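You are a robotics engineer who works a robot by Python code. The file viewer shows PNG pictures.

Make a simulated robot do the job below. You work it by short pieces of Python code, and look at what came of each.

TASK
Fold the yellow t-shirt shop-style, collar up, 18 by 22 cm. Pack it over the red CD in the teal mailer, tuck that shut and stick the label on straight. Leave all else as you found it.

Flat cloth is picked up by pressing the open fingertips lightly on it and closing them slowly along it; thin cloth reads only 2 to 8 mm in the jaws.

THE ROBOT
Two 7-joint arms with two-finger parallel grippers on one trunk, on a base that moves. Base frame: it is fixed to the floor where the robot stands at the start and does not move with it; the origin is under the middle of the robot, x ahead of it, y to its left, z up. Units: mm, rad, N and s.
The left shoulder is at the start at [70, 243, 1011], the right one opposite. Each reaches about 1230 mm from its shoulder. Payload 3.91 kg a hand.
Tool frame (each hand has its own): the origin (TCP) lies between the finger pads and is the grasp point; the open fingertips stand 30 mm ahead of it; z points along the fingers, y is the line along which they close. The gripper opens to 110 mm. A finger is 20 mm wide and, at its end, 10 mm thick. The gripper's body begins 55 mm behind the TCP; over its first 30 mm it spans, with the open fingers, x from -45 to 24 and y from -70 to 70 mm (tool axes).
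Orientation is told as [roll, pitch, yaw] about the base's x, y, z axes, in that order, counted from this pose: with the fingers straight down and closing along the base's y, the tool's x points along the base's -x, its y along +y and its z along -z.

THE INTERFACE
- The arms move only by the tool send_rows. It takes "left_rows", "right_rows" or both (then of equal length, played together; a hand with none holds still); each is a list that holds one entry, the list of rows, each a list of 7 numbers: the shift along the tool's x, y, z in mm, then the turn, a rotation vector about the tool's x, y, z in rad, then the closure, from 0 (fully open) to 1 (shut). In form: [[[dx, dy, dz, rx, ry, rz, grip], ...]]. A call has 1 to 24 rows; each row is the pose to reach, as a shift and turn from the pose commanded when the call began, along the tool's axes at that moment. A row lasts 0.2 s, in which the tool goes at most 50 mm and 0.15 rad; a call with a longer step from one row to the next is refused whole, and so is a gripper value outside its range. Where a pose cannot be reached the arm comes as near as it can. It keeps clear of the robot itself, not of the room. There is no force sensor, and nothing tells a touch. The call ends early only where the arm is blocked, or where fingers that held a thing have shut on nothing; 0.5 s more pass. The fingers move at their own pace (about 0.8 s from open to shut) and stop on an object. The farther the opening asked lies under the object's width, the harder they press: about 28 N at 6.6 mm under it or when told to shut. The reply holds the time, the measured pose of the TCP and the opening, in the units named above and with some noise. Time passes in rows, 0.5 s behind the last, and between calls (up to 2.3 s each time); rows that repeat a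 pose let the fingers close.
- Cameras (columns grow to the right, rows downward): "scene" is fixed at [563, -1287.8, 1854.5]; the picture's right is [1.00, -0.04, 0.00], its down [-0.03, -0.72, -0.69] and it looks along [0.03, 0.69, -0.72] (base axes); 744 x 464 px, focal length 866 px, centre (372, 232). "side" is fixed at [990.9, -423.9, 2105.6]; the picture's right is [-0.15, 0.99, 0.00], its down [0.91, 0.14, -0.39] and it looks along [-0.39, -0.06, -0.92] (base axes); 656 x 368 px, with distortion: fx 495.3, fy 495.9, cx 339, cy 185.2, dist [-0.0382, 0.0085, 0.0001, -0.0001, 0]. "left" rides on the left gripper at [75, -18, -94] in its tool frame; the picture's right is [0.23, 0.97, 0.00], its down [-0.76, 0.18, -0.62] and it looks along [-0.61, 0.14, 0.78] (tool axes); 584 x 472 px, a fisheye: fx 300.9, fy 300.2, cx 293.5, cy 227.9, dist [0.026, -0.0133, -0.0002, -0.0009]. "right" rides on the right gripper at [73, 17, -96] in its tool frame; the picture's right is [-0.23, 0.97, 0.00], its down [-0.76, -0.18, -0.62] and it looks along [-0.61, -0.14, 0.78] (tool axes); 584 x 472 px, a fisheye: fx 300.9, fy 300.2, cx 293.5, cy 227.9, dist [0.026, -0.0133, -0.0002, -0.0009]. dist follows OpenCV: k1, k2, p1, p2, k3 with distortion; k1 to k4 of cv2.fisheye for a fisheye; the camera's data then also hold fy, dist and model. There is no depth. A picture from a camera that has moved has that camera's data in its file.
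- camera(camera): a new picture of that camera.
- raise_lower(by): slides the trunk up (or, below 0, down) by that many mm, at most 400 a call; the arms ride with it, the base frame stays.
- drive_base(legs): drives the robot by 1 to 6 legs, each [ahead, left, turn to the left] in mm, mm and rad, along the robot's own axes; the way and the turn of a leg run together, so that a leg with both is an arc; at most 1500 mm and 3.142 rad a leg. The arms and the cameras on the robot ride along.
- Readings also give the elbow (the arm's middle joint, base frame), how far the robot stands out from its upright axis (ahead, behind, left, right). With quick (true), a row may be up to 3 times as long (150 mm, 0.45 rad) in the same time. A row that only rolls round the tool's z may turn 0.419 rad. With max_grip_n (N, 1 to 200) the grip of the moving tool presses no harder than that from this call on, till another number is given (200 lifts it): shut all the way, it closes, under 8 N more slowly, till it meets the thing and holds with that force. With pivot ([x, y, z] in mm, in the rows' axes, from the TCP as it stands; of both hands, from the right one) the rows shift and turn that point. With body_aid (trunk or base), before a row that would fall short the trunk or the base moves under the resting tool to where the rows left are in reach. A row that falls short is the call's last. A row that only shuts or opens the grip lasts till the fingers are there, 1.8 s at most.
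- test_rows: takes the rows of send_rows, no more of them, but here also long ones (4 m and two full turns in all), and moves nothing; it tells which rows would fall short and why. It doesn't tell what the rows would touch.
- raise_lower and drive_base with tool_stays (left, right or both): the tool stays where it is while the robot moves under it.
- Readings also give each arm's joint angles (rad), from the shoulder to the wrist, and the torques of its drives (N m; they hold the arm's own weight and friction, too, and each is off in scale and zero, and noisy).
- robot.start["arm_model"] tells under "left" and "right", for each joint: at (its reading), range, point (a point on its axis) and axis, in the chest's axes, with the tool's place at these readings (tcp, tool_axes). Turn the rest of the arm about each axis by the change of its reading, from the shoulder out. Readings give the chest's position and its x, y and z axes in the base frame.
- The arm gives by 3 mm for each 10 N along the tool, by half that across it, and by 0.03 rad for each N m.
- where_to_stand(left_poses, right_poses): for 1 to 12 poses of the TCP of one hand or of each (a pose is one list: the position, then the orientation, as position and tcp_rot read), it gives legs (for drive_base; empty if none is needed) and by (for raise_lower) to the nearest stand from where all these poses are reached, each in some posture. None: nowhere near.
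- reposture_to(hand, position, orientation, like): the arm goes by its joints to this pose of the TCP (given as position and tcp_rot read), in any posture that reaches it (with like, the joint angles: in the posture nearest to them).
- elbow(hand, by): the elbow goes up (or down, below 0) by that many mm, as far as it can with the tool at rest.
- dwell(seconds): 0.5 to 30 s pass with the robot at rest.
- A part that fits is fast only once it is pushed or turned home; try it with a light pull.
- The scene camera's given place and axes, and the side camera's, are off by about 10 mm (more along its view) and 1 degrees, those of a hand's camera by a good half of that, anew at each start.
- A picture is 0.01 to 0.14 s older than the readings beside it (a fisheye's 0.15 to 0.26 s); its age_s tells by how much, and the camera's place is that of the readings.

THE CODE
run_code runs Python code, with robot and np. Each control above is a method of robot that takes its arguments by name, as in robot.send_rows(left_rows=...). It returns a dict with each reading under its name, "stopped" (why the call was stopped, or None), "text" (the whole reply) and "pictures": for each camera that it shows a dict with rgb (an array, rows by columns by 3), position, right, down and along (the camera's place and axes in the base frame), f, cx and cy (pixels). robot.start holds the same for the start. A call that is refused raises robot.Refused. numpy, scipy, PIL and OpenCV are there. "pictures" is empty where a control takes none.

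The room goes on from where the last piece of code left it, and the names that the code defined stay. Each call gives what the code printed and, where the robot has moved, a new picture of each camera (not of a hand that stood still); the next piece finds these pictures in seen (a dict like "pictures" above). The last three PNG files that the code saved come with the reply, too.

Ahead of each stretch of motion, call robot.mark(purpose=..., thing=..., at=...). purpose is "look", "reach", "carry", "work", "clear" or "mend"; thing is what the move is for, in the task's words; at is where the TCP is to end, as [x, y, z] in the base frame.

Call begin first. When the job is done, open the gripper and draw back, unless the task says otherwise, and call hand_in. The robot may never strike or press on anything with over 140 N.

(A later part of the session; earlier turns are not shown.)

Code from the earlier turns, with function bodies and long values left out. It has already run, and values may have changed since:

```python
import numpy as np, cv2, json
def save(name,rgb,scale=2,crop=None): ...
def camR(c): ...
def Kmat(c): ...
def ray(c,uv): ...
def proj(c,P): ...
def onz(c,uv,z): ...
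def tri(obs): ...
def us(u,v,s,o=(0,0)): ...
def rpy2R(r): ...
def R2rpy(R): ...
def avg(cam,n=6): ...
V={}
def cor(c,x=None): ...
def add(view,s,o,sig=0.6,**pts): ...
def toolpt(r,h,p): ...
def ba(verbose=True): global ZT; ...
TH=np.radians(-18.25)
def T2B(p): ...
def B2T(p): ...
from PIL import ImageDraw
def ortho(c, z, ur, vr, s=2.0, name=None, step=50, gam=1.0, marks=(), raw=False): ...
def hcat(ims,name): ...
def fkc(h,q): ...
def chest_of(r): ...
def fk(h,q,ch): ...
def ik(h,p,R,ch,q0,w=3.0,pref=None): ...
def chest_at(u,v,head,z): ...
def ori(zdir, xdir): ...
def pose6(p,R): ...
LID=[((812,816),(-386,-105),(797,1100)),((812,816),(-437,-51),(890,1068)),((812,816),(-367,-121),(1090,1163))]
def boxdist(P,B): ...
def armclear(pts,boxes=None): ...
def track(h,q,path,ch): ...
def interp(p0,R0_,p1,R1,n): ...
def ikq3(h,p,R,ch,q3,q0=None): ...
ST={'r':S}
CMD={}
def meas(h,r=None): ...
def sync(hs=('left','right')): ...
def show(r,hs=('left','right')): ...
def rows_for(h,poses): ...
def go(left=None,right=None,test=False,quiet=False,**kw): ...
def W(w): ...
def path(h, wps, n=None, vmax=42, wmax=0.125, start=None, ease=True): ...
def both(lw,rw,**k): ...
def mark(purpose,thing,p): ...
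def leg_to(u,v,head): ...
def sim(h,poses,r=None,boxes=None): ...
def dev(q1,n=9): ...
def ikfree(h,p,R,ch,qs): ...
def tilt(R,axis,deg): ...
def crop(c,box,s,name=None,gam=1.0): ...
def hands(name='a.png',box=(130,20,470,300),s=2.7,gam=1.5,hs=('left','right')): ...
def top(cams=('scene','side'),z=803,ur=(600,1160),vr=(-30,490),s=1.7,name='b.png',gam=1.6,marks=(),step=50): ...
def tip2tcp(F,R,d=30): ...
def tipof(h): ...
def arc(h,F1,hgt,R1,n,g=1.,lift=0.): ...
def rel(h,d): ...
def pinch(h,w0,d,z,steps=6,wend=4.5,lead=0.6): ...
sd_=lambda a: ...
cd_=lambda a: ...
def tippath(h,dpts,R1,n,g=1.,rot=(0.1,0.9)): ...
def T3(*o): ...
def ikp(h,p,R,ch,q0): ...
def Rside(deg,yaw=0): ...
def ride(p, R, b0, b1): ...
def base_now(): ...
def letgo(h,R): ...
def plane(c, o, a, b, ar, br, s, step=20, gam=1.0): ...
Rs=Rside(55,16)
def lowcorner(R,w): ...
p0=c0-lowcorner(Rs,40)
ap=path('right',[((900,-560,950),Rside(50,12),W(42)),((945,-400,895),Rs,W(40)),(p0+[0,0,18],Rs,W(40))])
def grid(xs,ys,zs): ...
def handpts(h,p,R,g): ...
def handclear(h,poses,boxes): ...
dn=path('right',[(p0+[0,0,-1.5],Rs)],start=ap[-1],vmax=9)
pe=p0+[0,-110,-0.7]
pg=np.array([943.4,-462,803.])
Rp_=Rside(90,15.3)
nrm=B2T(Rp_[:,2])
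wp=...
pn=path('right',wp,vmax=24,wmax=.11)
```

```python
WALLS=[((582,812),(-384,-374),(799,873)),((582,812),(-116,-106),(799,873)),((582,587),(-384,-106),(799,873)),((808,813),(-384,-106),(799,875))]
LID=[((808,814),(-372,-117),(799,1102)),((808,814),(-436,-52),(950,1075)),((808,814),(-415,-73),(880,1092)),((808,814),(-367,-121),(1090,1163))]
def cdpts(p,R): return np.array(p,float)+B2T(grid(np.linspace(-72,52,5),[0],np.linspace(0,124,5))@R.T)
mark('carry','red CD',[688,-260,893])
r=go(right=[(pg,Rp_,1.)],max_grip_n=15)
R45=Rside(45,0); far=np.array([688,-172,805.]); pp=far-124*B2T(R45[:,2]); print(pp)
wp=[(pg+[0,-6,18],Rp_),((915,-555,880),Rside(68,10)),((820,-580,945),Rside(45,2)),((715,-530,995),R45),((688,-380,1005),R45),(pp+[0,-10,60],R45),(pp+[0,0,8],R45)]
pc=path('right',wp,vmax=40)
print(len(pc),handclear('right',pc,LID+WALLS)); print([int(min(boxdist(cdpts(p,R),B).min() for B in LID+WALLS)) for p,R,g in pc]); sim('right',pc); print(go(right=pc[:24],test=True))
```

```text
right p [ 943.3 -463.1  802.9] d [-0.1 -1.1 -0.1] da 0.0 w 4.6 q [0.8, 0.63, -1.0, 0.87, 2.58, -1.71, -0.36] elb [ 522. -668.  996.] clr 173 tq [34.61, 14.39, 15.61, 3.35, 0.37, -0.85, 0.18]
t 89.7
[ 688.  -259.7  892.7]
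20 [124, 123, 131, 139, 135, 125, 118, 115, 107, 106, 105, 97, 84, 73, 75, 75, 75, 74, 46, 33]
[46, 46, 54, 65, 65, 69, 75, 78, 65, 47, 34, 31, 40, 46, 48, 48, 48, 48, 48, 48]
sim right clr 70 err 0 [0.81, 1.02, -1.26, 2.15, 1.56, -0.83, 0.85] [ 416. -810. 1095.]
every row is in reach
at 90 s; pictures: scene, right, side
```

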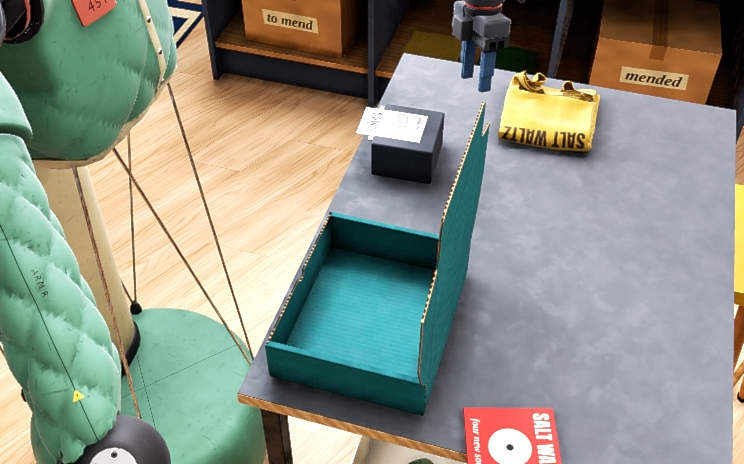

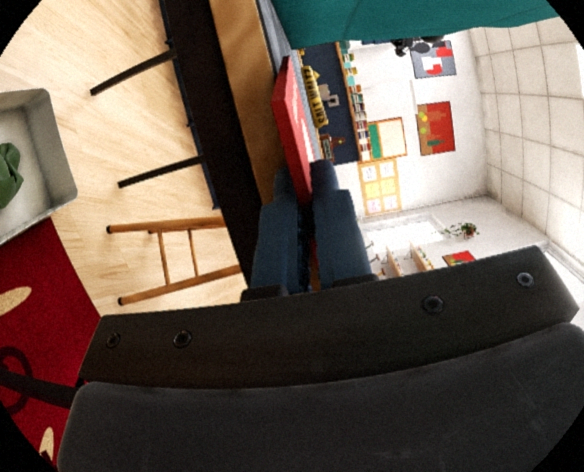

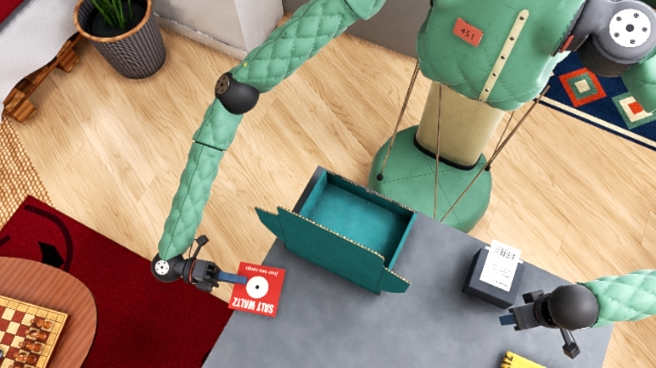

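```python
r=go(right=pc)
for c in ['scene','side','right']: V[c],_=avg(c,3)
ims=[]
for c,box,s in [('right',(130,0,470,300),2.4),('scene',(250,200,470,420),3.2),('side',(270,150,430,290),4)]:
    im=crop(V[c],box,s); d=ImageDraw.Draw(im)
    for q in proj(cor(V[c]),T2B(cdpts(*meas('right')))): x,y=(q+.5-box[:2])*s; d.ellipse([x-3,y-3,x+3,y+3],outline=(255,255,0))
    ims.append(im)
hcat(ims,'a.png')
```

```text
right p [ 687.8 -260.9  901. ] d [-0.2 -1.2  0.3] da 0.2 w 4.6 q [0.82, 1.03, -1.26, 2.17, 1.54, -0.83, 0.86] elb [ 413. -815. 1096.] clr 77 tq [23.76, 14.52, 20.77, 5.23, 0.07, 0.46, 0.17]
t 94.2
at 94 s; pictures: scene, right, side
```

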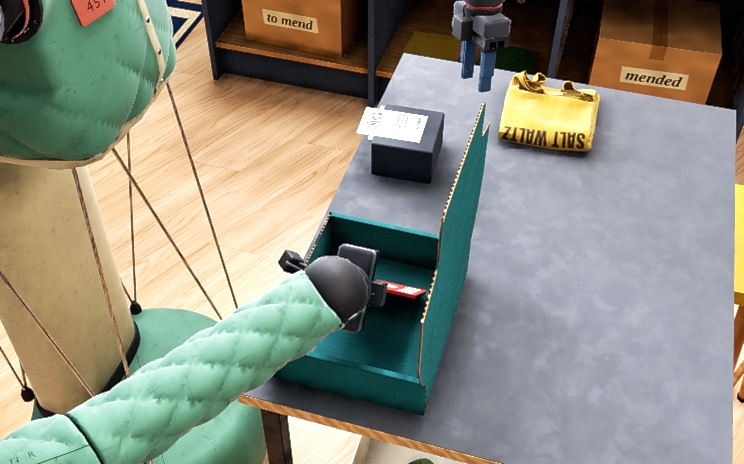

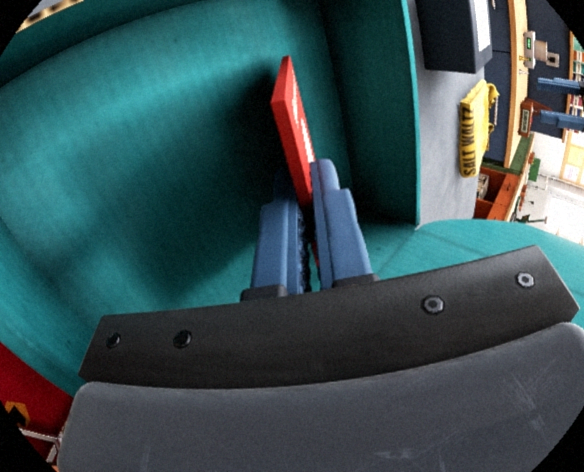

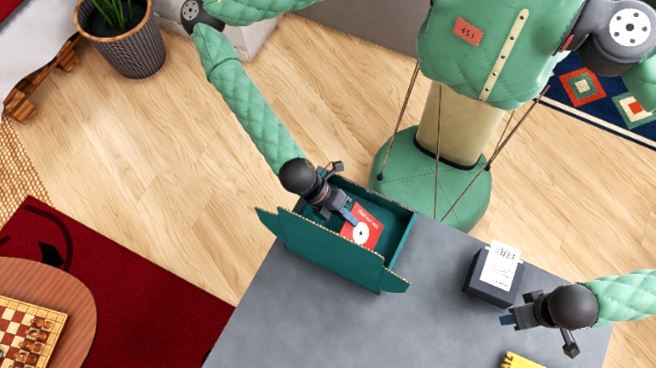

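```python
def yup(R):
    y=B2T(R[:,1]); return y if y[2]>0 else -y
v0,z0=-173.4,802.7
rows=[(pp+[0,0,3],R45,1.),(pp+[0,0,-0.8],R45,1.)]
for al,th,s,w in [(44,45,30,14),(39,48,28,26),(32,52,25,38),(24,57,21,50),(16,61,16,60),(10,64,12,66),(6.5,66,8,70)]:
    R=Rside(90-th,0); E=np.array([688,v0-124*cd_(al),z0+124*sd_(al)])
    rows.append((E-(30-s)*B2T(R[:,2])+w/2*yup(R),R,W(w)))
pl_,Rl_,gl_=rows[-1]
rows+= [(pl_+[0,-4,0],Rl_,gl_),(pl_+[0,-7,1],Rl_,gl_),(pl_+[0,-8,12],Rl_,gl_)]
print(handclear('right',rows,LID+WALLS)); print([round(handpts('right',*P)[:,2].min(),1) for P in rows])
r=go(right=rows)
mark('clear','red CD',CMD['right'][0]+[0,0,150])
r=robot.raise_lower(by=150,tool_stays='left'); ST['r']=r; sync(); show(r)
for c in ['scene','side','right']: V[c],_=avg(c,3)
hcat([ortho(V[c],807,(560,840),(-410,-80),1.9,step=20,gam=.8) for c in ('right','side','scene')],'cd.png')
```

```text
[30, 29, 31, 28, 23, 19, 15, 15, 15, 11, 9, 14]
[np.float64(867.4), np.float64(863.6), np.float64(860.6), np.float64(853.2), np.float64(842.6), np.float64(830.1), np.float64(818.0), np.float64(809.1), np.float64(805.4), np.float64(805.4), np.float64(806.4), np.float64(817.4)]
right p [ 687.2 -282.6  863.1] d [-0.8 -1.   0. ] da 0.3 w 69.7 q [0.91, 0.98, -1.37, 2.17, 1.25, -1.1, 1.09] elb [ 446. -800. 1101.] clr 79 tq [24.09, 10.86, 21.41, 5.26, 0.0, 0.33, 0.24]
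t 97.0
left p [752.7 197.5 983.7] d [0. 0. 0.] da 0.0 w 49.9 q [1.04, 1.18, -1.51, 2.05, 1.26, -1.1, -1.52] elb [ 431.  600. 1328.] clr 263 tq [24.87, 11.33, 20.88, 2.68, 0.14, 0.13, 0.2]
right p [ 686.8 -282.5 1012.2] d [0. 0. 0.] da 0.0 w 69.7 q [0.92, 0.98, -1.38, 2.18, 1.25, -1.09, 1.1] elb [ 446. -801. 1253.] clr 82 tq [24.97, 12.56, 21.82, 5.91, 0.06, 0.37, 0.12]
t 100.0
at 100 s; pictures: scene, right, side, cd.png
```

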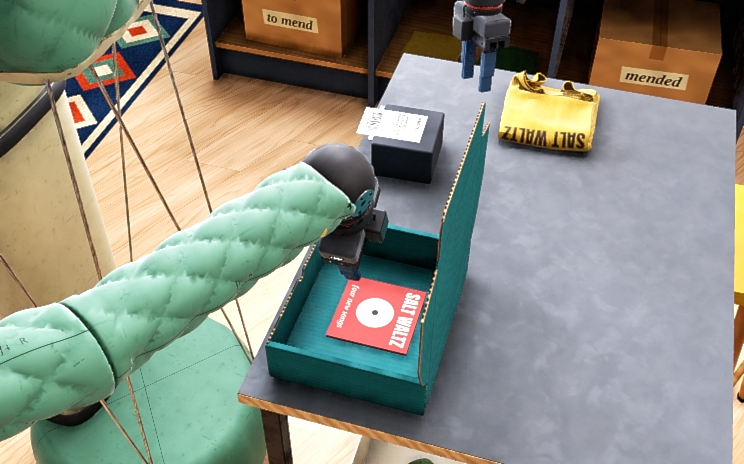

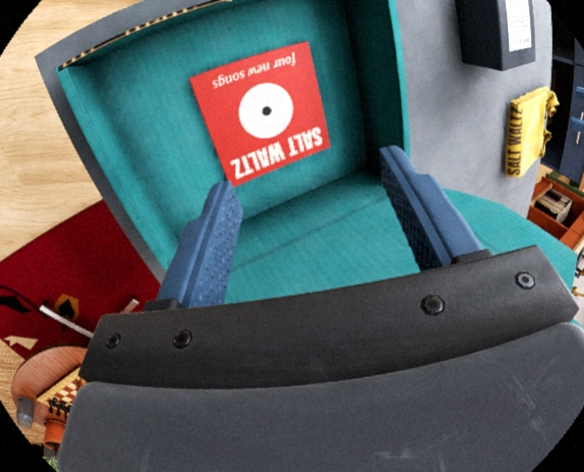

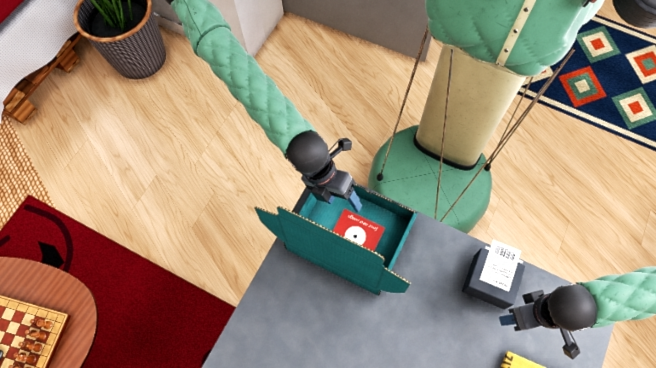

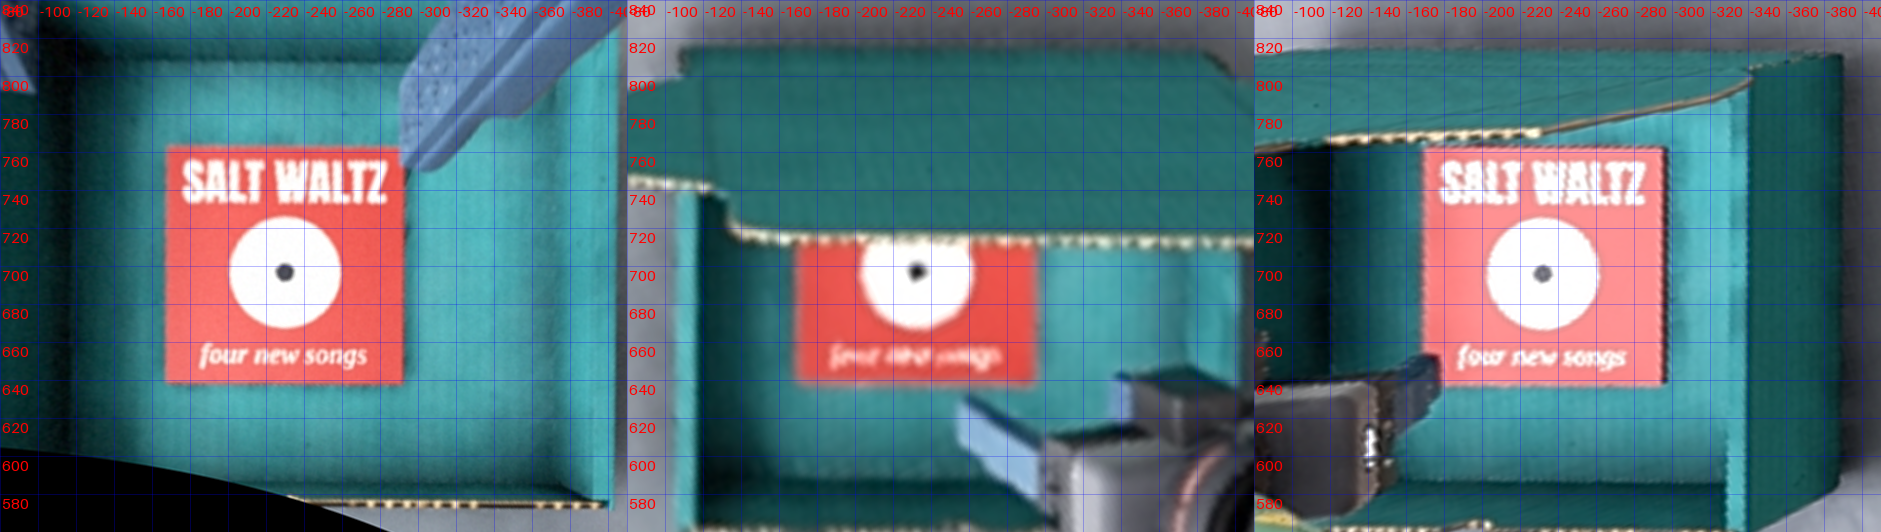

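```python
def Rh(h,lu,lv): return tilt(ori([sd_(lu),0,-cd_(lu)],[1 if h=='left' else -1,0,0]),[1,0,0],lv)
print(B2T(Rh('left',0,20)[:,2]).round(2).tolist())
def at(h,F,lu,lv,g=None): R=Rh(h,lu,lv); return (tip2tcp(F,R),R,g)
LU={'left':-4,'right':4}
def pair(uc,v,z,lul,lur,lvl,lvr,g,half=65): return at('left',(uc+half,v,z),lul,lvl,g),at('right',(uc-half,v,z),lur,lvr,g)
for (a,b,c_,d_) in [(22,26,0,0),(20,26,-10,0),(18,26,-10,5)]:
    key=[pair(886,250,870,-4,4,10,10,.5),pair(886,265,806,-4,4,25,25,1),pair(880,190,950,0,8,20,20,1),pair(800,80,1070,8,14,5,5,1),pair(695,-30,1095,a,b,c_,d_,1),pair(693,-370,1095,a,b,c_,d_,1),pair(693,-330,1000,a,b,c_,d_,1),pair(693,-165,822,a,b,c_,d_,1)]
    Lw=[at('left',(900,230,930),-4,5,.5)]+[k[0] for k in key]; Rw=[at('right',(690,50,1000),4,15,.5)]+[k[1] for k in key]
    print(go(left=Lw,right=Rw,test=True))
    print(handclear('left',Lw,LID+WALLS),handclear('right',Rw,LID+WALLS))
pl=path('left',Lw); pr=path('right',Rw); sim('left',pl); sim('right',pr)
```

```text
[0.0, 0.34, -0.94]
right hand would fall short: row 7, 8 (row 7: joint 4 at its end (1 is at the shoulder); short by 129.0 mm and 0.0 rad; another posture of the arm reaches the last pose; with body_aid the robot looks for a place from which the rows are in reach)
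[214, 243, 225, 168, 91, 46, 40, 0, 0] [97, 210, 180, 129, 118, 171, 171, 126, 7]
right hand would fall short: row 7, 8 (row 7: joint 4 at its end (1 is at the shoulder); short by 129.0 mm and 0.0 rad; another posture of the arm reaches the last pose; with body_aid the robot looks for a place from which the rows are in reach)
[214, 243, 225, 168, 91, 47, 40, 0, 0] [97, 210, 180, 129, 118, 171, 171, 126, 7]
right hand would fall short: row 7, 8 (row 7: joint 4 at its end (1 is at the shoulder); short by 146.0 mm and 0.0 rad; another posture of the arm reaches the last pose; with body_aid the robot looks for a place from which the rows are in reach)
[214, 243, 225, 168, 91, 47, 40, 3, 2] [97, 210, 180, 129, 118, 171, 171, 125, 7]
sim left clr 68 err 0 [1.0, 0.51, -1.74, 1.85, 0.61, -1.14, -1.51] [ 623.  345. 1176.]
sim right clr 28 err 19 [1.33, 0.41, -2.35, 2.12, 0.34, -1.18, 2.24] [ 673. -568. 1305.]
at 100 s; pictures: scene, side
```

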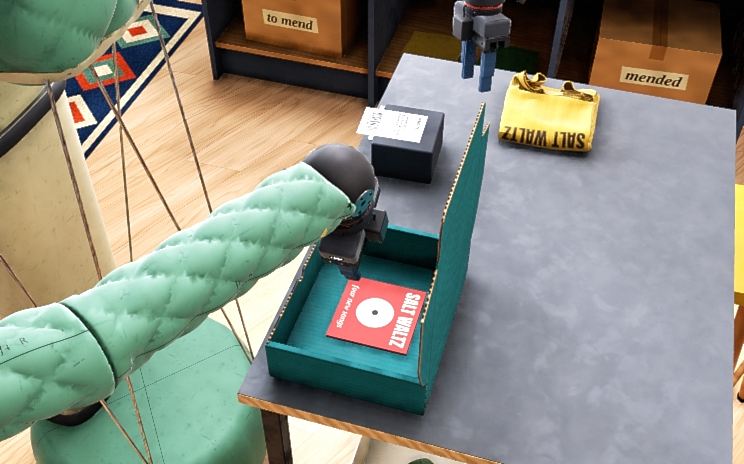

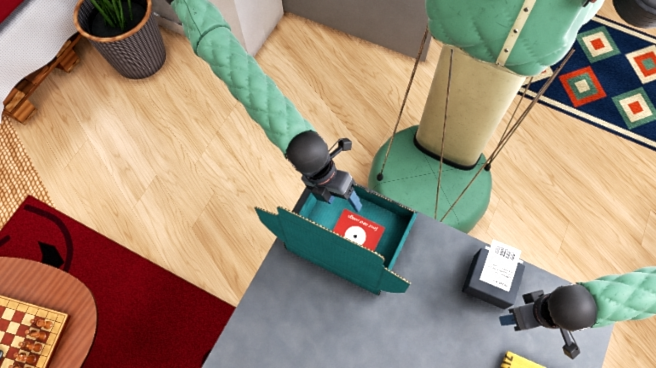

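```python
def overlay(c,box,s,P,col=(255,255,0),gam=0.7):
    im=crop(c,box,s,gam=gam); d=ImageDraw.Draw(im)
    for q in proj(cor(c),T2B(P)): x,y=(q+.5-np.array(box[:2]))*s; d.ellipse([x-3,y-3,x+3,y+3],fill=col)
    return im
pr_,Rr_=meas('right'); pl__,Rl__=meas('left')
hcat([overlay(V['side'],(280,120,380,220),9,handpts('right',pr_,Rr_,W(70))),overlay(V['side'],(490,270,610,368),8,handpts('left',pl__,Rl__,W(50)))],'cam.png')
for (u,v) in [(50,10),(40,-30)]:
    ch=chest_at(u,v,TH,1449); print(u,v)
    for h,Ws in (('left',Lw),('right',Rw)):
        for p,R,g in Ws[2::2]+[Ws[-2]]:
            q,e=ikp(h,p,R,ch,[1.2,0.6,-1.55,1.7,1.2,-1.2,1.0 if h=='right' else -1.8]); pts=fk(h,q,ch)[2]
            print('  ',h,p.round(),q.round(1).tolist(),'e%.0f'%e,B2T(pts[3]).round(),'c%.0f'%armclear(pts))
```

```text
50 10
   left [953. 252. 833.] [1.1, 0.4, -1.6, 0.9, 1.0, -1.5, -2.4] e0 [ 576.  414. 1205.] c221
   left [ 861.   77. 1100.] [1.3, 0.5, -1.6, 1.7, 1.2, -1.5, -2.0] e0 [ 591.  496. 1336.] c171
   left [ 749. -365. 1123.] [1.3, -0.1, -1.6, 1.4, 1.0, -1.4, -1.6] e0 [ 635.  164. 1306.] c132
   left [ 749. -160.  850.] [0.9, 0.2, -1.6, 1.5, 0.7, -1.2, -1.7] e0 [ 545.  341. 1126.] c68
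   left [ 749. -325. 1028.] [1.1, -0.0, -1.6, 1.5, 0.8, -1.4, -1.6] e0 [ 613.  200. 1230.] c76
   right [819. 252. 833.] [1.0, 0.1, -1.5, 1.2, 1.2, -0.9, 1.1] e0 [ 571. -246. 1150.] c58
   right [ 728.   77. 1099.] [1.3, 0.4, -1.5, 1.9, 1.0, -1.5, 1.5] e0 [ 601. -432. 1298.] c146
   right [ 615. -372. 1122.] [1.2, 1.4, -1.5, 2.4, 0.9, -1.0, 1.1] e0 [ 223. -763. 1409.] c256
   right [ 615. -167.  849.] [0.7, 0.9, -1.6, 2.1, 0.3, -1.1, 1.5] e0 [ 372. -629. 1179.] c226
   right [ 615. -332. 1027.] [1.0, 1.3, -1.6, 2.3, 0.7, -1.0, 1.3] e0 [ 271. -744. 1354.] c228
40 -30
   left [953. 252. 833.] [1.1, 0.4, -1.6, 0.9, 1.0, -1.5, -2.5] e0 [ 564.  388. 1210.] c219
   left [ 861.   77. 1100.] [1.3, 0.6, -1.6, 1.7, 1.2, -1.5, -2.1] e0 [ 568.  481. 1340.] c171
   left [ 749. -365. 1123.] [1.3, -0.0, -1.6, 1.5, 1.0, -1.4, -1.6] e0 [ 631.  163. 1307.] c132
   left [ 749. -160.  850.] [0.9, 0.3, -1.6, 1.6, 0.7, -1.2, -1.7] e0 [ 533.  335. 1133.] c68
   left [ 749. -325. 1028.] [1.2, 0.0, -1.6, 1.5, 0.9, -1.4, -1.6] e0 [ 606.  199. 1232.] c76
   right [819. 252. 833.] [1.0, 0.0, -1.5, 1.0, 1.2, -0.9, 1.0] e0 [ 563. -239. 1154.] c63
   right [ 728.   77. 1099.] [1.3, 0.4, -1.6, 1.9, 1.0, -1.5, 1.5] e0 [ 605. -433. 1296.] c144
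   right [ 615. -372. 1122.] [1.2, 1.3, -1.5, 2.4, 0.9, -1.1, 1.2] e0 [ 255. -792. 1393.] c256
   right [ 615. -167.  849.] [0.8, 0.8, -1.6, 2.0, 0.3, -1.2, 1.5] e0 [ 385. -639. 1160.] c226
   right [ 615. -332. 1027.] [1.0, 1.2, -1.6, 2.3, 0.7, -1.1, 1.3] e0 [ 297. -768. 1334.] c228
at 100 s; pictures: cam.png
```

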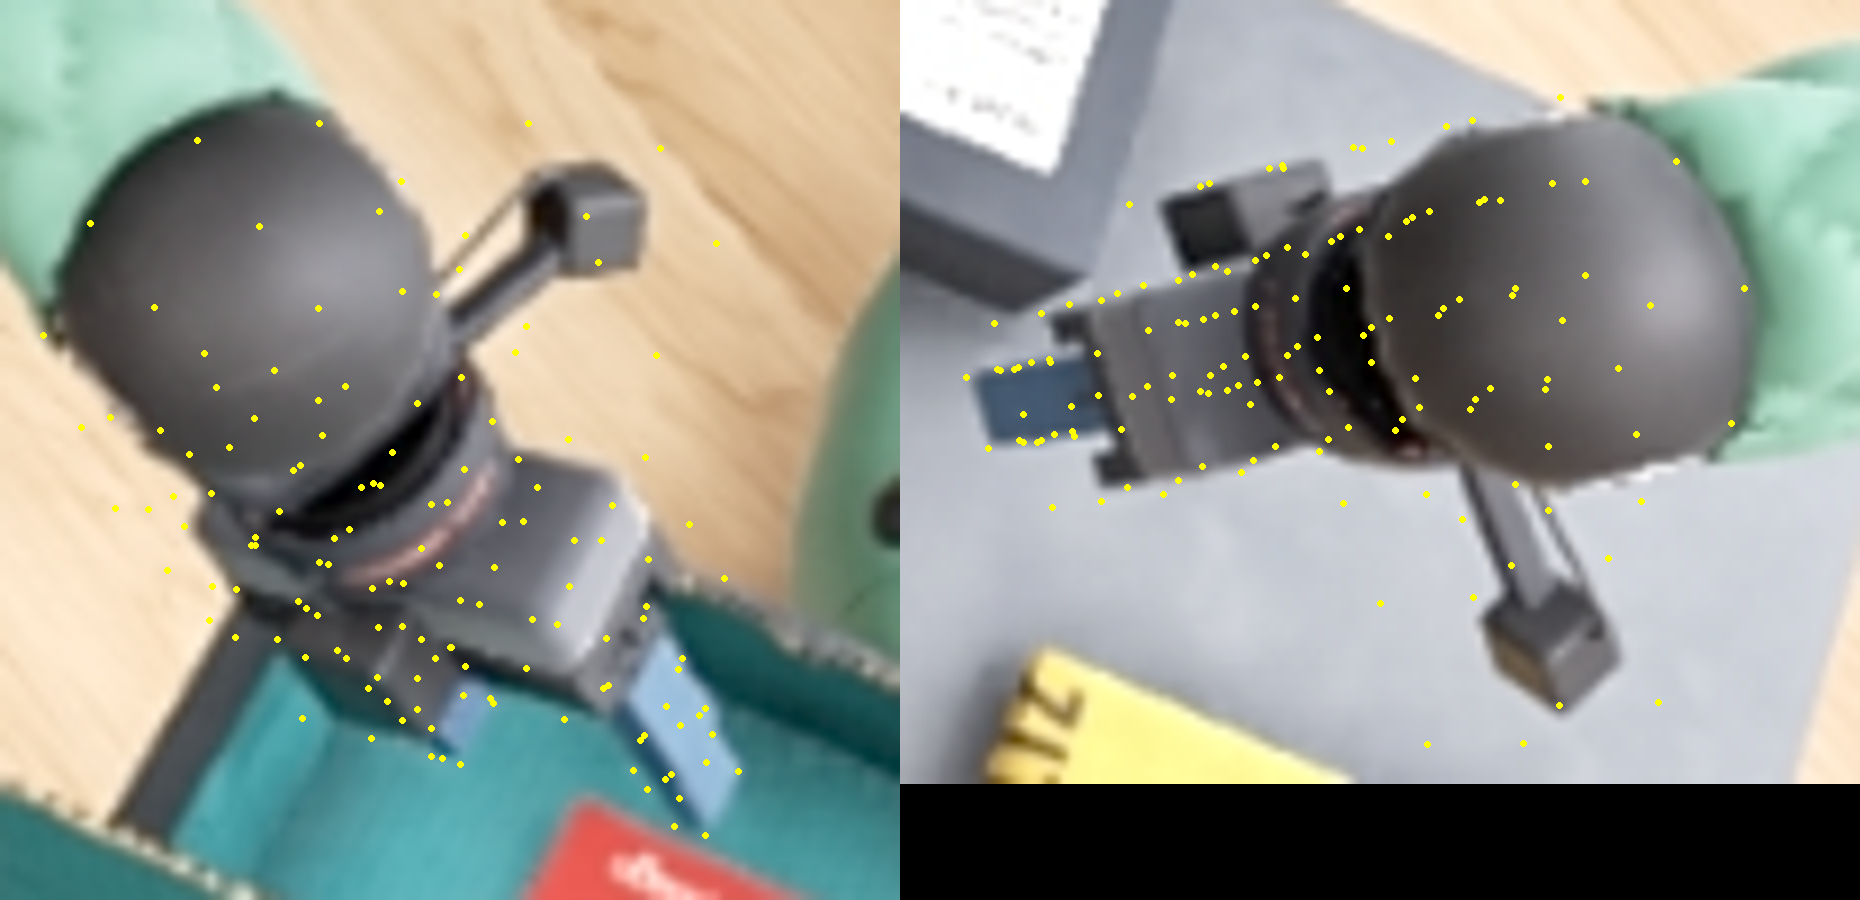

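```python
def handpts(h,p,R,g):
    w=110*(1-g); cy=19 if h=='right' else -20
    sph=np.array([(np.cos(a)*np.cos(b),np.sin(b),np.sin(a)*np.cos(b)) for a in np.linspace(0,2*np.pi,9)[:-1] for b in (-1.2,-.6,0,.6,1.2)])
    L=np.vstack([grid([-23,0,23],np.linspace(-62,62,7),[-55,-80,-110]),grid([-45],[-20,0,20],[-65,-100]),18*sph+[82,cy,-105],
        grid([-10,10],[-w/2-10,-w/2,w/2,w/2+10],[30,10,0]),grid([-11,11],[-w/2-14,w/2+14],[-5,-25,-50]),
        np.array([(45*np.cos(a),45*np.sin(a),z) for a in np.linspace(0,2*np.pi,10) for z in (-125,-160,-195)])])
    return np.array(p,float)+B2T(L@R.T)
mark('reach','yellow t-shirt',[821,250,835])
lg=leg_to(42,28,TH); print(lg)
r=robot.drive_base(legs=[lg],tool_stays='left'); ST['r']=r; sync(); show(r); print(base_now(),r['text'][-120:])
for (a,b,c_,d_) in [(23,26,0,0),(22,26,-10,0)]:
    key=[pair(886,250,870,-4,4,10,10,.5),pair(886,265,806,-4,4,25,25,1),pair(880,190,950,0,8,20,20,1),pair(800,80,1070,8,14,5,5,1),pair(695,-30,1095,a,b,c_,d_,1),pair(693,-370,1095,a,b,c_,d_,1),pair(693,-330,1000,a,b,c_,d_,1),pair(693,-165,822,a,b,c_,d_,1)]
    Lw=[at('left',(900,230,930),-4,5,.5)]+[k[0] for k in key]; Rw=[at('right',(690,50,1000),4,15,.5)]+[k[1] for k in key]
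    print(go(left=Lw,right=Rw,test=True))
    print(handclear('left',Lw,LID+WALLS),handclear('right',Rw,LID+WALLS))
```

```text
[-88.35167664748347, 145.49524293186195, 0.03247741151103484]
left p [750.8 196.3 983.7] d [0. 0. 0.] da 0.0 w 49.9 q [1.09, 0.83, -1.49, 1.87, 1.23, -1.22, -1.4] elb [ 462.  643. 1271.] clr 263 tq [33.46, 6.84, 21.37, 3.1, 0.05, 0.15, 0.21]
right p [ 605.7 -119.2 1012.6] d [0. 0. 0.] da 0.0 w 69.7 q [0.92, 0.98, -1.38, 2.18, 1.25, -1.09, 1.1] elb [ 382. -644. 1254.] clr 159 tq [24.69, 11.21, 21.32, 5.43, 0.05, 0.41, 0.17]
t 104.1
(np.float64(43.91897199887935), np.float64(27.749664836924623), -0.315) est position: [60.1, 7.6, 1448.9]
chest axes: [[0.9507, -0.31, -0.0085], [0.31, 0.9507, 0.0007], [0.0079, -0.0033, 1.0]]
every row is in reach
[220, 249, 227, 173, 95, 47, 40, 10, 10] [99, 216, 182, 135, 122, 171, 171, 126, 7]
every row is in reach
[220, 249, 227, 173, 95, 48, 40, 7, 7] [99, 216, 182, 135, 122, 171, 171, 126, 7]
at 104 s; pictures: scene, right, side
```

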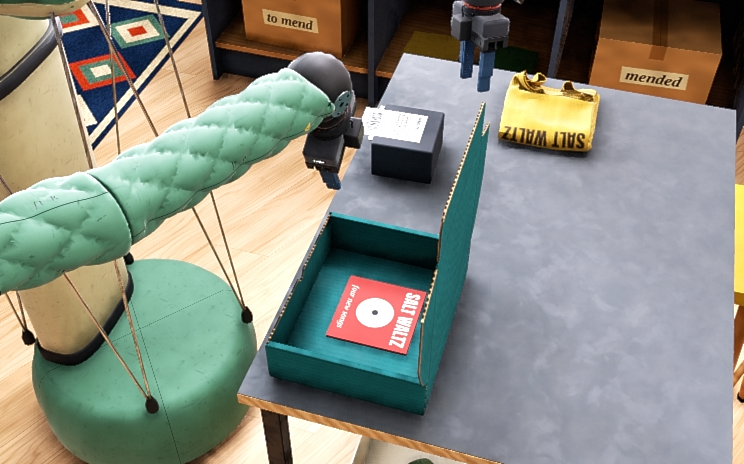

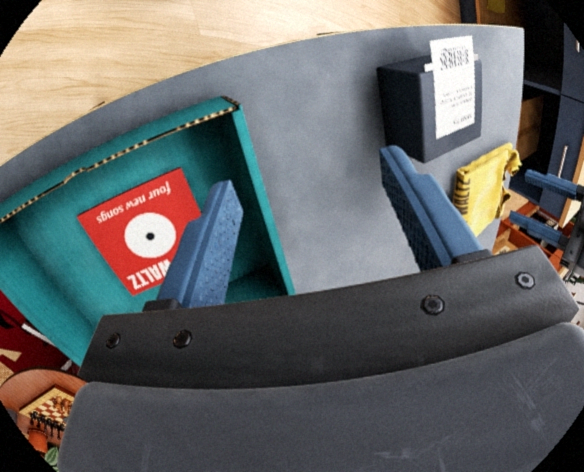

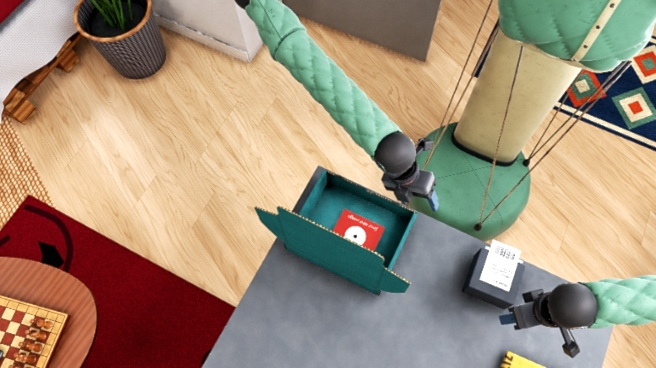

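```python
BLOCK=[((596,707),(80,204),(799,877)),((560,600),(97,178),(868,877))]
hl,hr=pair(886,248,850,-4,4,9,9,W(46))
pl,pr=both([((900,235,945),tilt(hl[1],[0,0,1],8),W(48)),hl],[((720,90,985),Rh('right',4,14),W(52)),((800,215,925),hr[1],W(46)),hr])
print(len(pl),min(handclear('right',pr,LID+BLOCK))); sim('left',pl); sim('right',pr); t=go(left=pl,right=pr,test=True); print(t)
if t.startswith('every'):
    r=go(left=pl,right=pr)
    top(('left','right'),name='c.png',ur=(760,1010),vr=(190,490),s=3,z=815,step=25)
```

```text
12 66
sim left clr 235 err 0 [1.18, 0.44, -1.64, 1.06, 1.29, -1.35, -2.45] [ 580.  470. 1256.]
sim right clr 77 err 0 [1.02, 0.08, -1.51, 1.21, 1.05, -1.23, 1.16] [ 581. -221. 1171.]
every row is in reach
left p [953.  243.3 879.1] d [-0.1 -0.1 -0.5] da 0.2 w 46.9 q [1.19, 0.47, -1.64, 1.11, 1.27, -1.36, -2.42] elb [ 574.  481. 1261.] clr 255 tq [45.22, 3.36, 19.15, 0.36, -0.08, -0.22, 0.23]
right p [819.6 244.7 879.4] d [ 0.7  1.4 -0.2] da 0.3 w 45.8 q [1.02, 0.1, -1.5, 1.25, 1.03, -1.24, 1.19] elb [ 578. -229. 1170.] clr 79 tq [40.17, -4.81, 21.65, 5.55, -0.22, -0.07, 0.07]
t 107.7
at 108 s; pictures: scene, right, left, side, c.png
```

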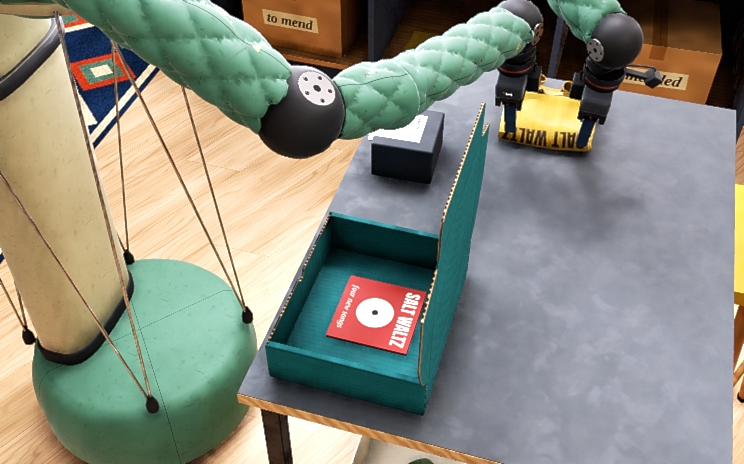

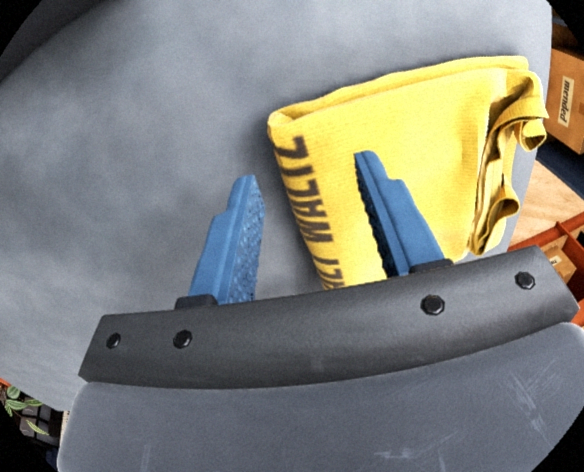

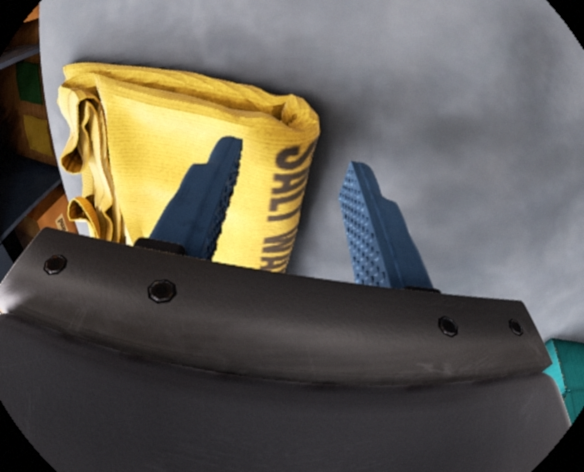

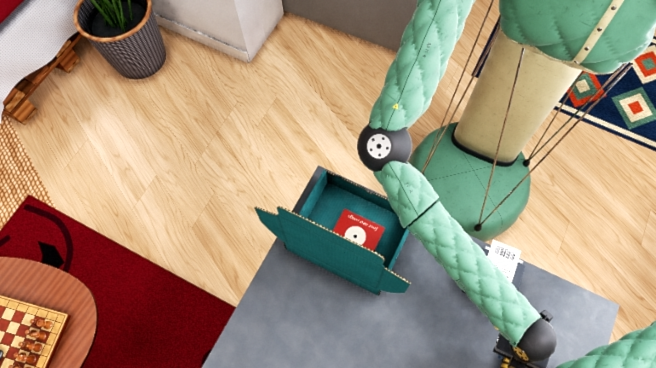

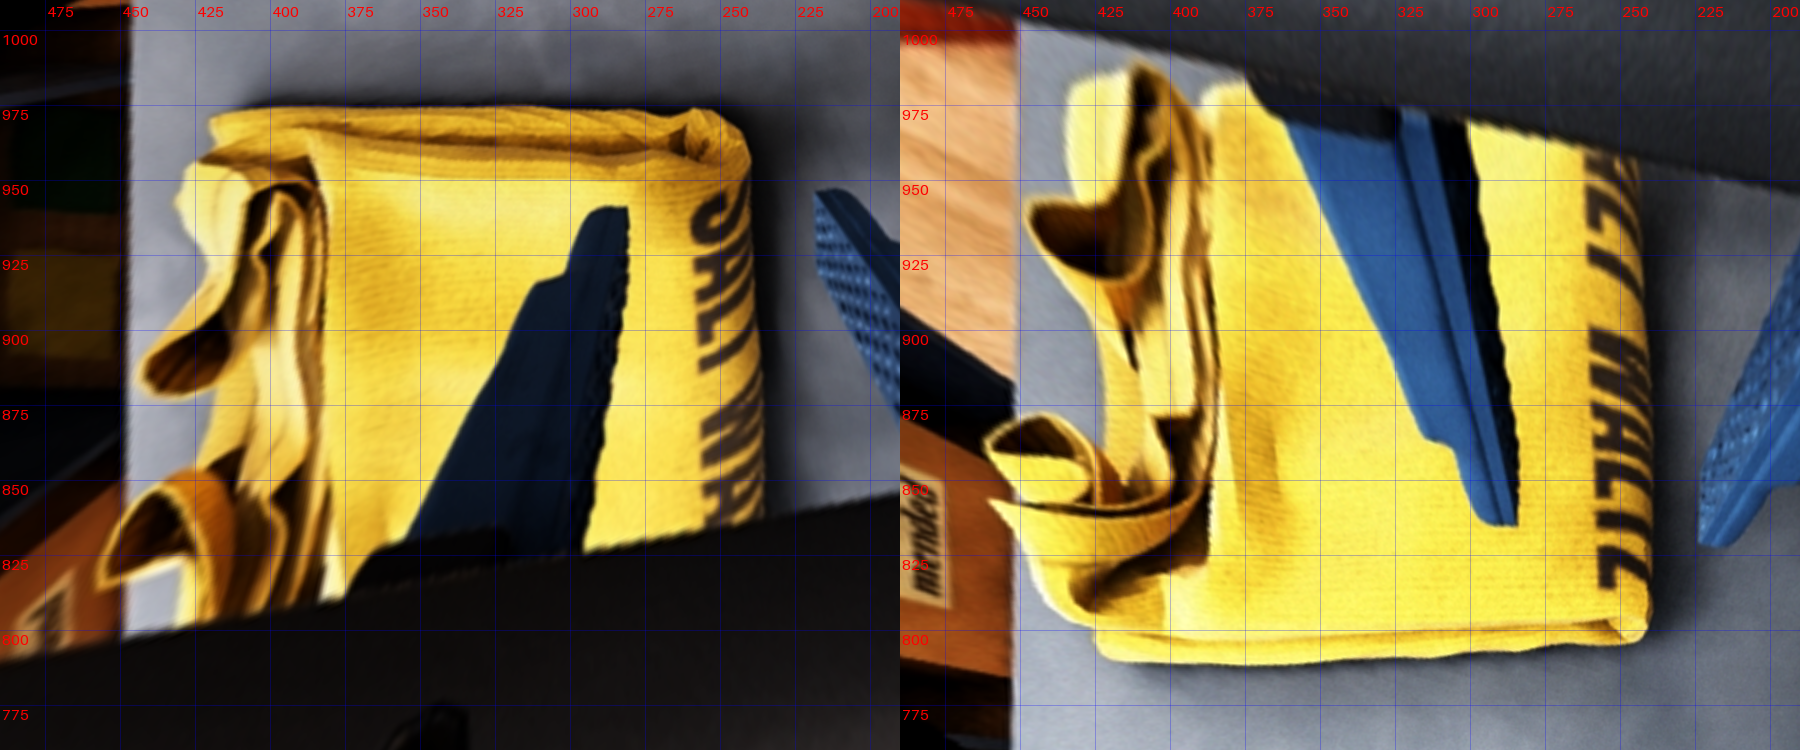

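```python
sync(['right'])
UP={'left':947,'right':819}
def foldpose(h,w,g,dz=0.,vi=276,th=9.0):
    lv=np.degrees(np.arcsin(th/(w+10))); R=Rh(h,LU[h],lv); I=np.array([UP[h],vi,800.4+th+dz]); F=I-w/2*np.array([0,cd_(lv),sd_(lv)])
    return (tip2tcp(F,R),R,g)
pl,pr=both([foldpose('left',46,W(46),12),foldpose('left',46,W(46),-1.5)],[foldpose('right',46,W(46),12),foldpose('right',46,W(46),-1.5)],vmax=11)
r=go(left=pl,right=pr,max_grip_n=200)
hands(box=(120,40,460,300))
```

```text
left p [949.3 248.2 835.3] d [ 0.2 -0.3  1.6] da 0.3 w 46.9 q [1.14, 0.44, -1.64, 1.04, 1.25, -1.31, -2.45] elb [ 569.  467. 1237.] clr 257 tq [42.45, 2.94, 16.42, 0.05, 0.06, 0.02, 0.18]
right p [817.5 248.6 835.9] d [0.6 0.1 2.2] da 0.4 w 45.8 q [0.99, 0.07, -1.52, 1.17, 1.02, -1.18, 1.15] elb [ 568. -214. 1153.] clr 82 tq [36.52, -6.14, 16.83, 5.04, 0.1, -0.33, 0.15]
t 109.3
at 109 s; pictures: scene, right, left, side, a.png
```

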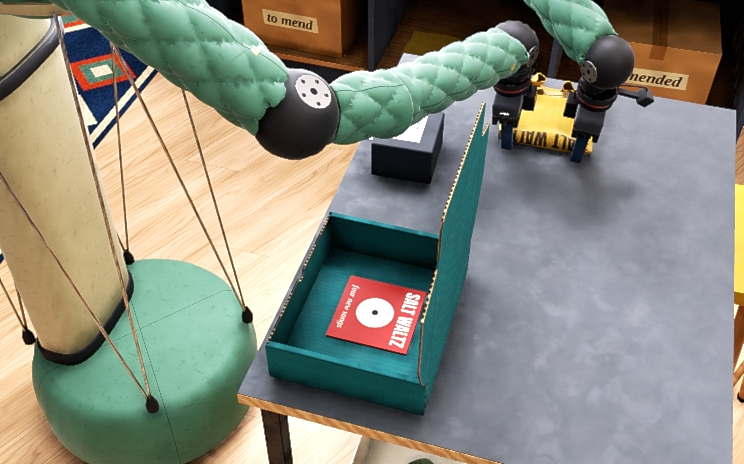

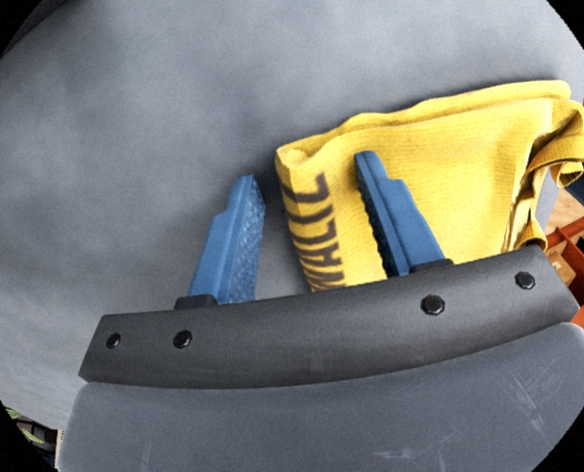

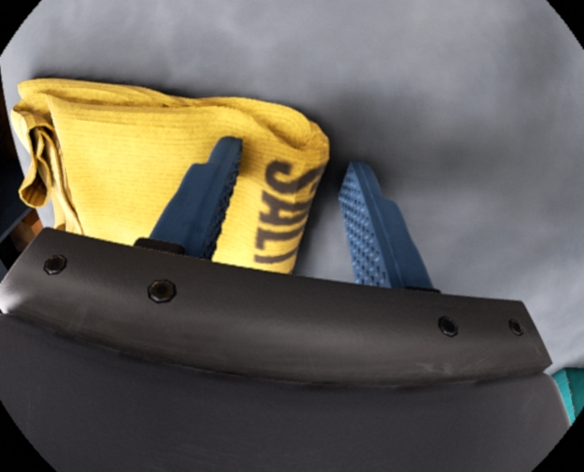

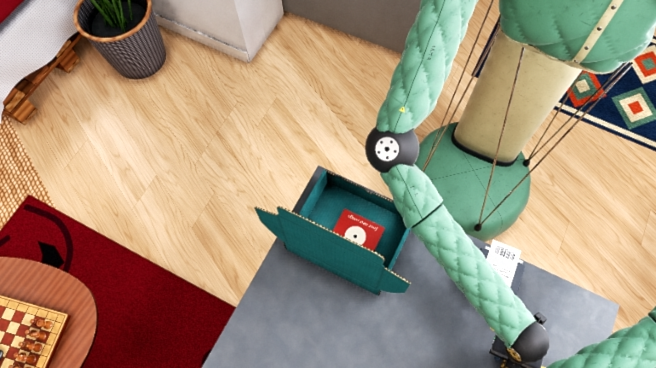

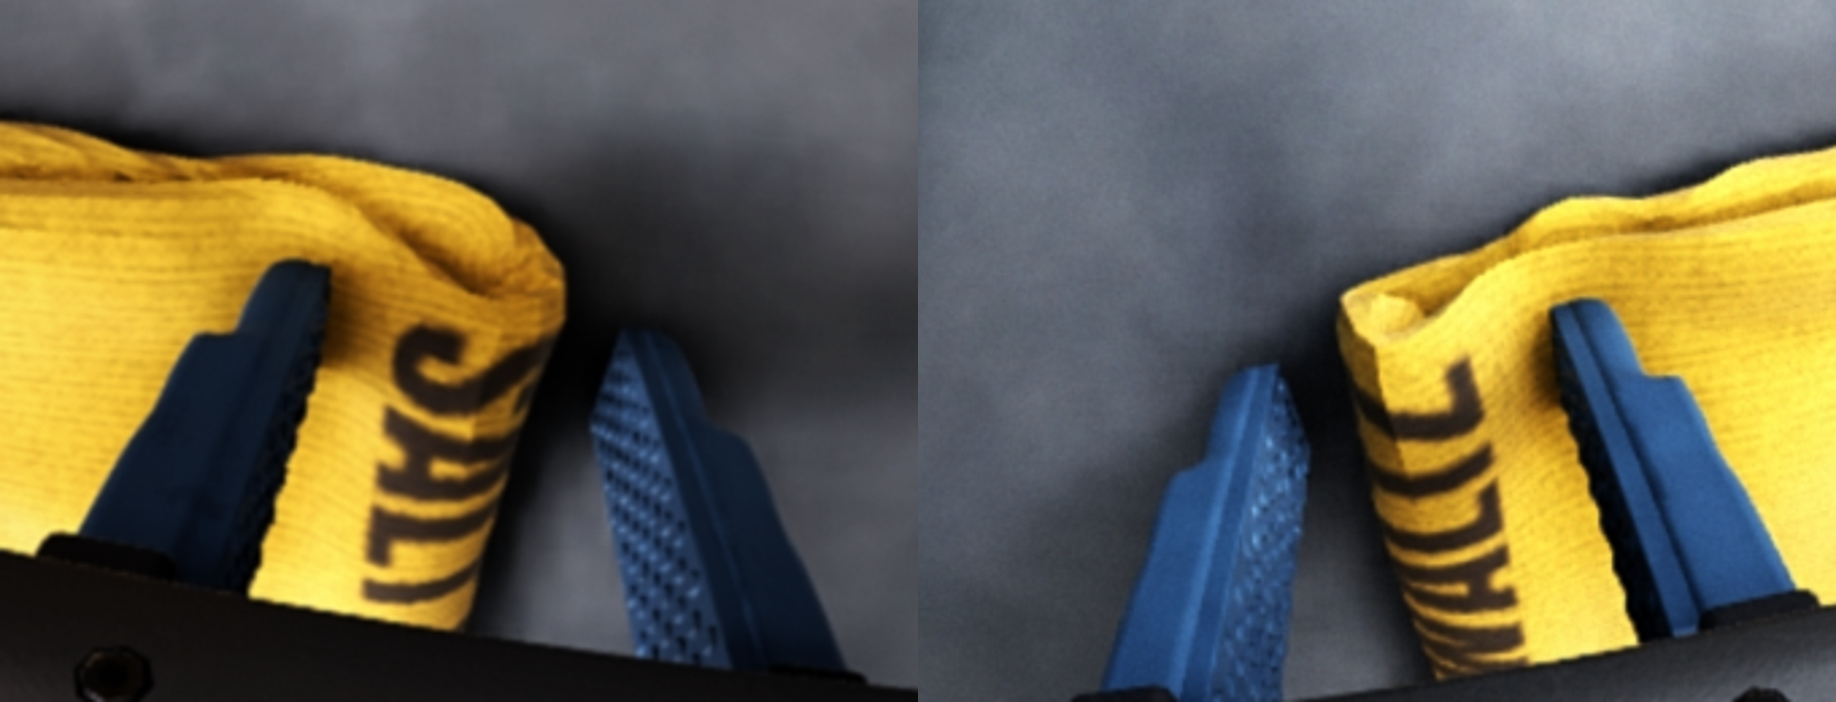

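```python
ws=[46,41,36,31,26,21,16,12,11,11]
def closing(h):
    out=[]
    for i in range(1,9):
        wl=ws[i]+0.6*(ws[i+1]-ws[i]); out.append(foldpose(h,wl,W(ws[i]) if i<7 else 1.,-1.0))
    return out
mark('carry','yellow t-shirt',[693,-165,850])
r=go(left=closing('left'),right=closing('right'))
hands(box=(120,40,460,300))
```

```text
left p [949.4 257.4 834.6] d [ 0.3 -0.9  1.5] da 0.4 w 9.9 q [1.18, 0.37, -1.76, 0.99, 1.14, -1.44, -2.35] elb [ 588.  431. 1247.] clr 223 tq [42.42, 3.03, 15.53, -1.8, -0.33, -0.25, 0.2]
right p [818.  258.2 834.6] d [1.1 0.  1.5] da 0.2 w 7.6 q [0.91, 0.13, -1.42, 1.21, 1.09, -0.96, 1.05] elb [ 545. -245. 1124.] clr 71 tq [35.84, -6.48, 16.71, 5.62, -0.08, 0.32, 0.21]
t 111.5
at 111 s; pictures: scene, right, left, side, a.png
```

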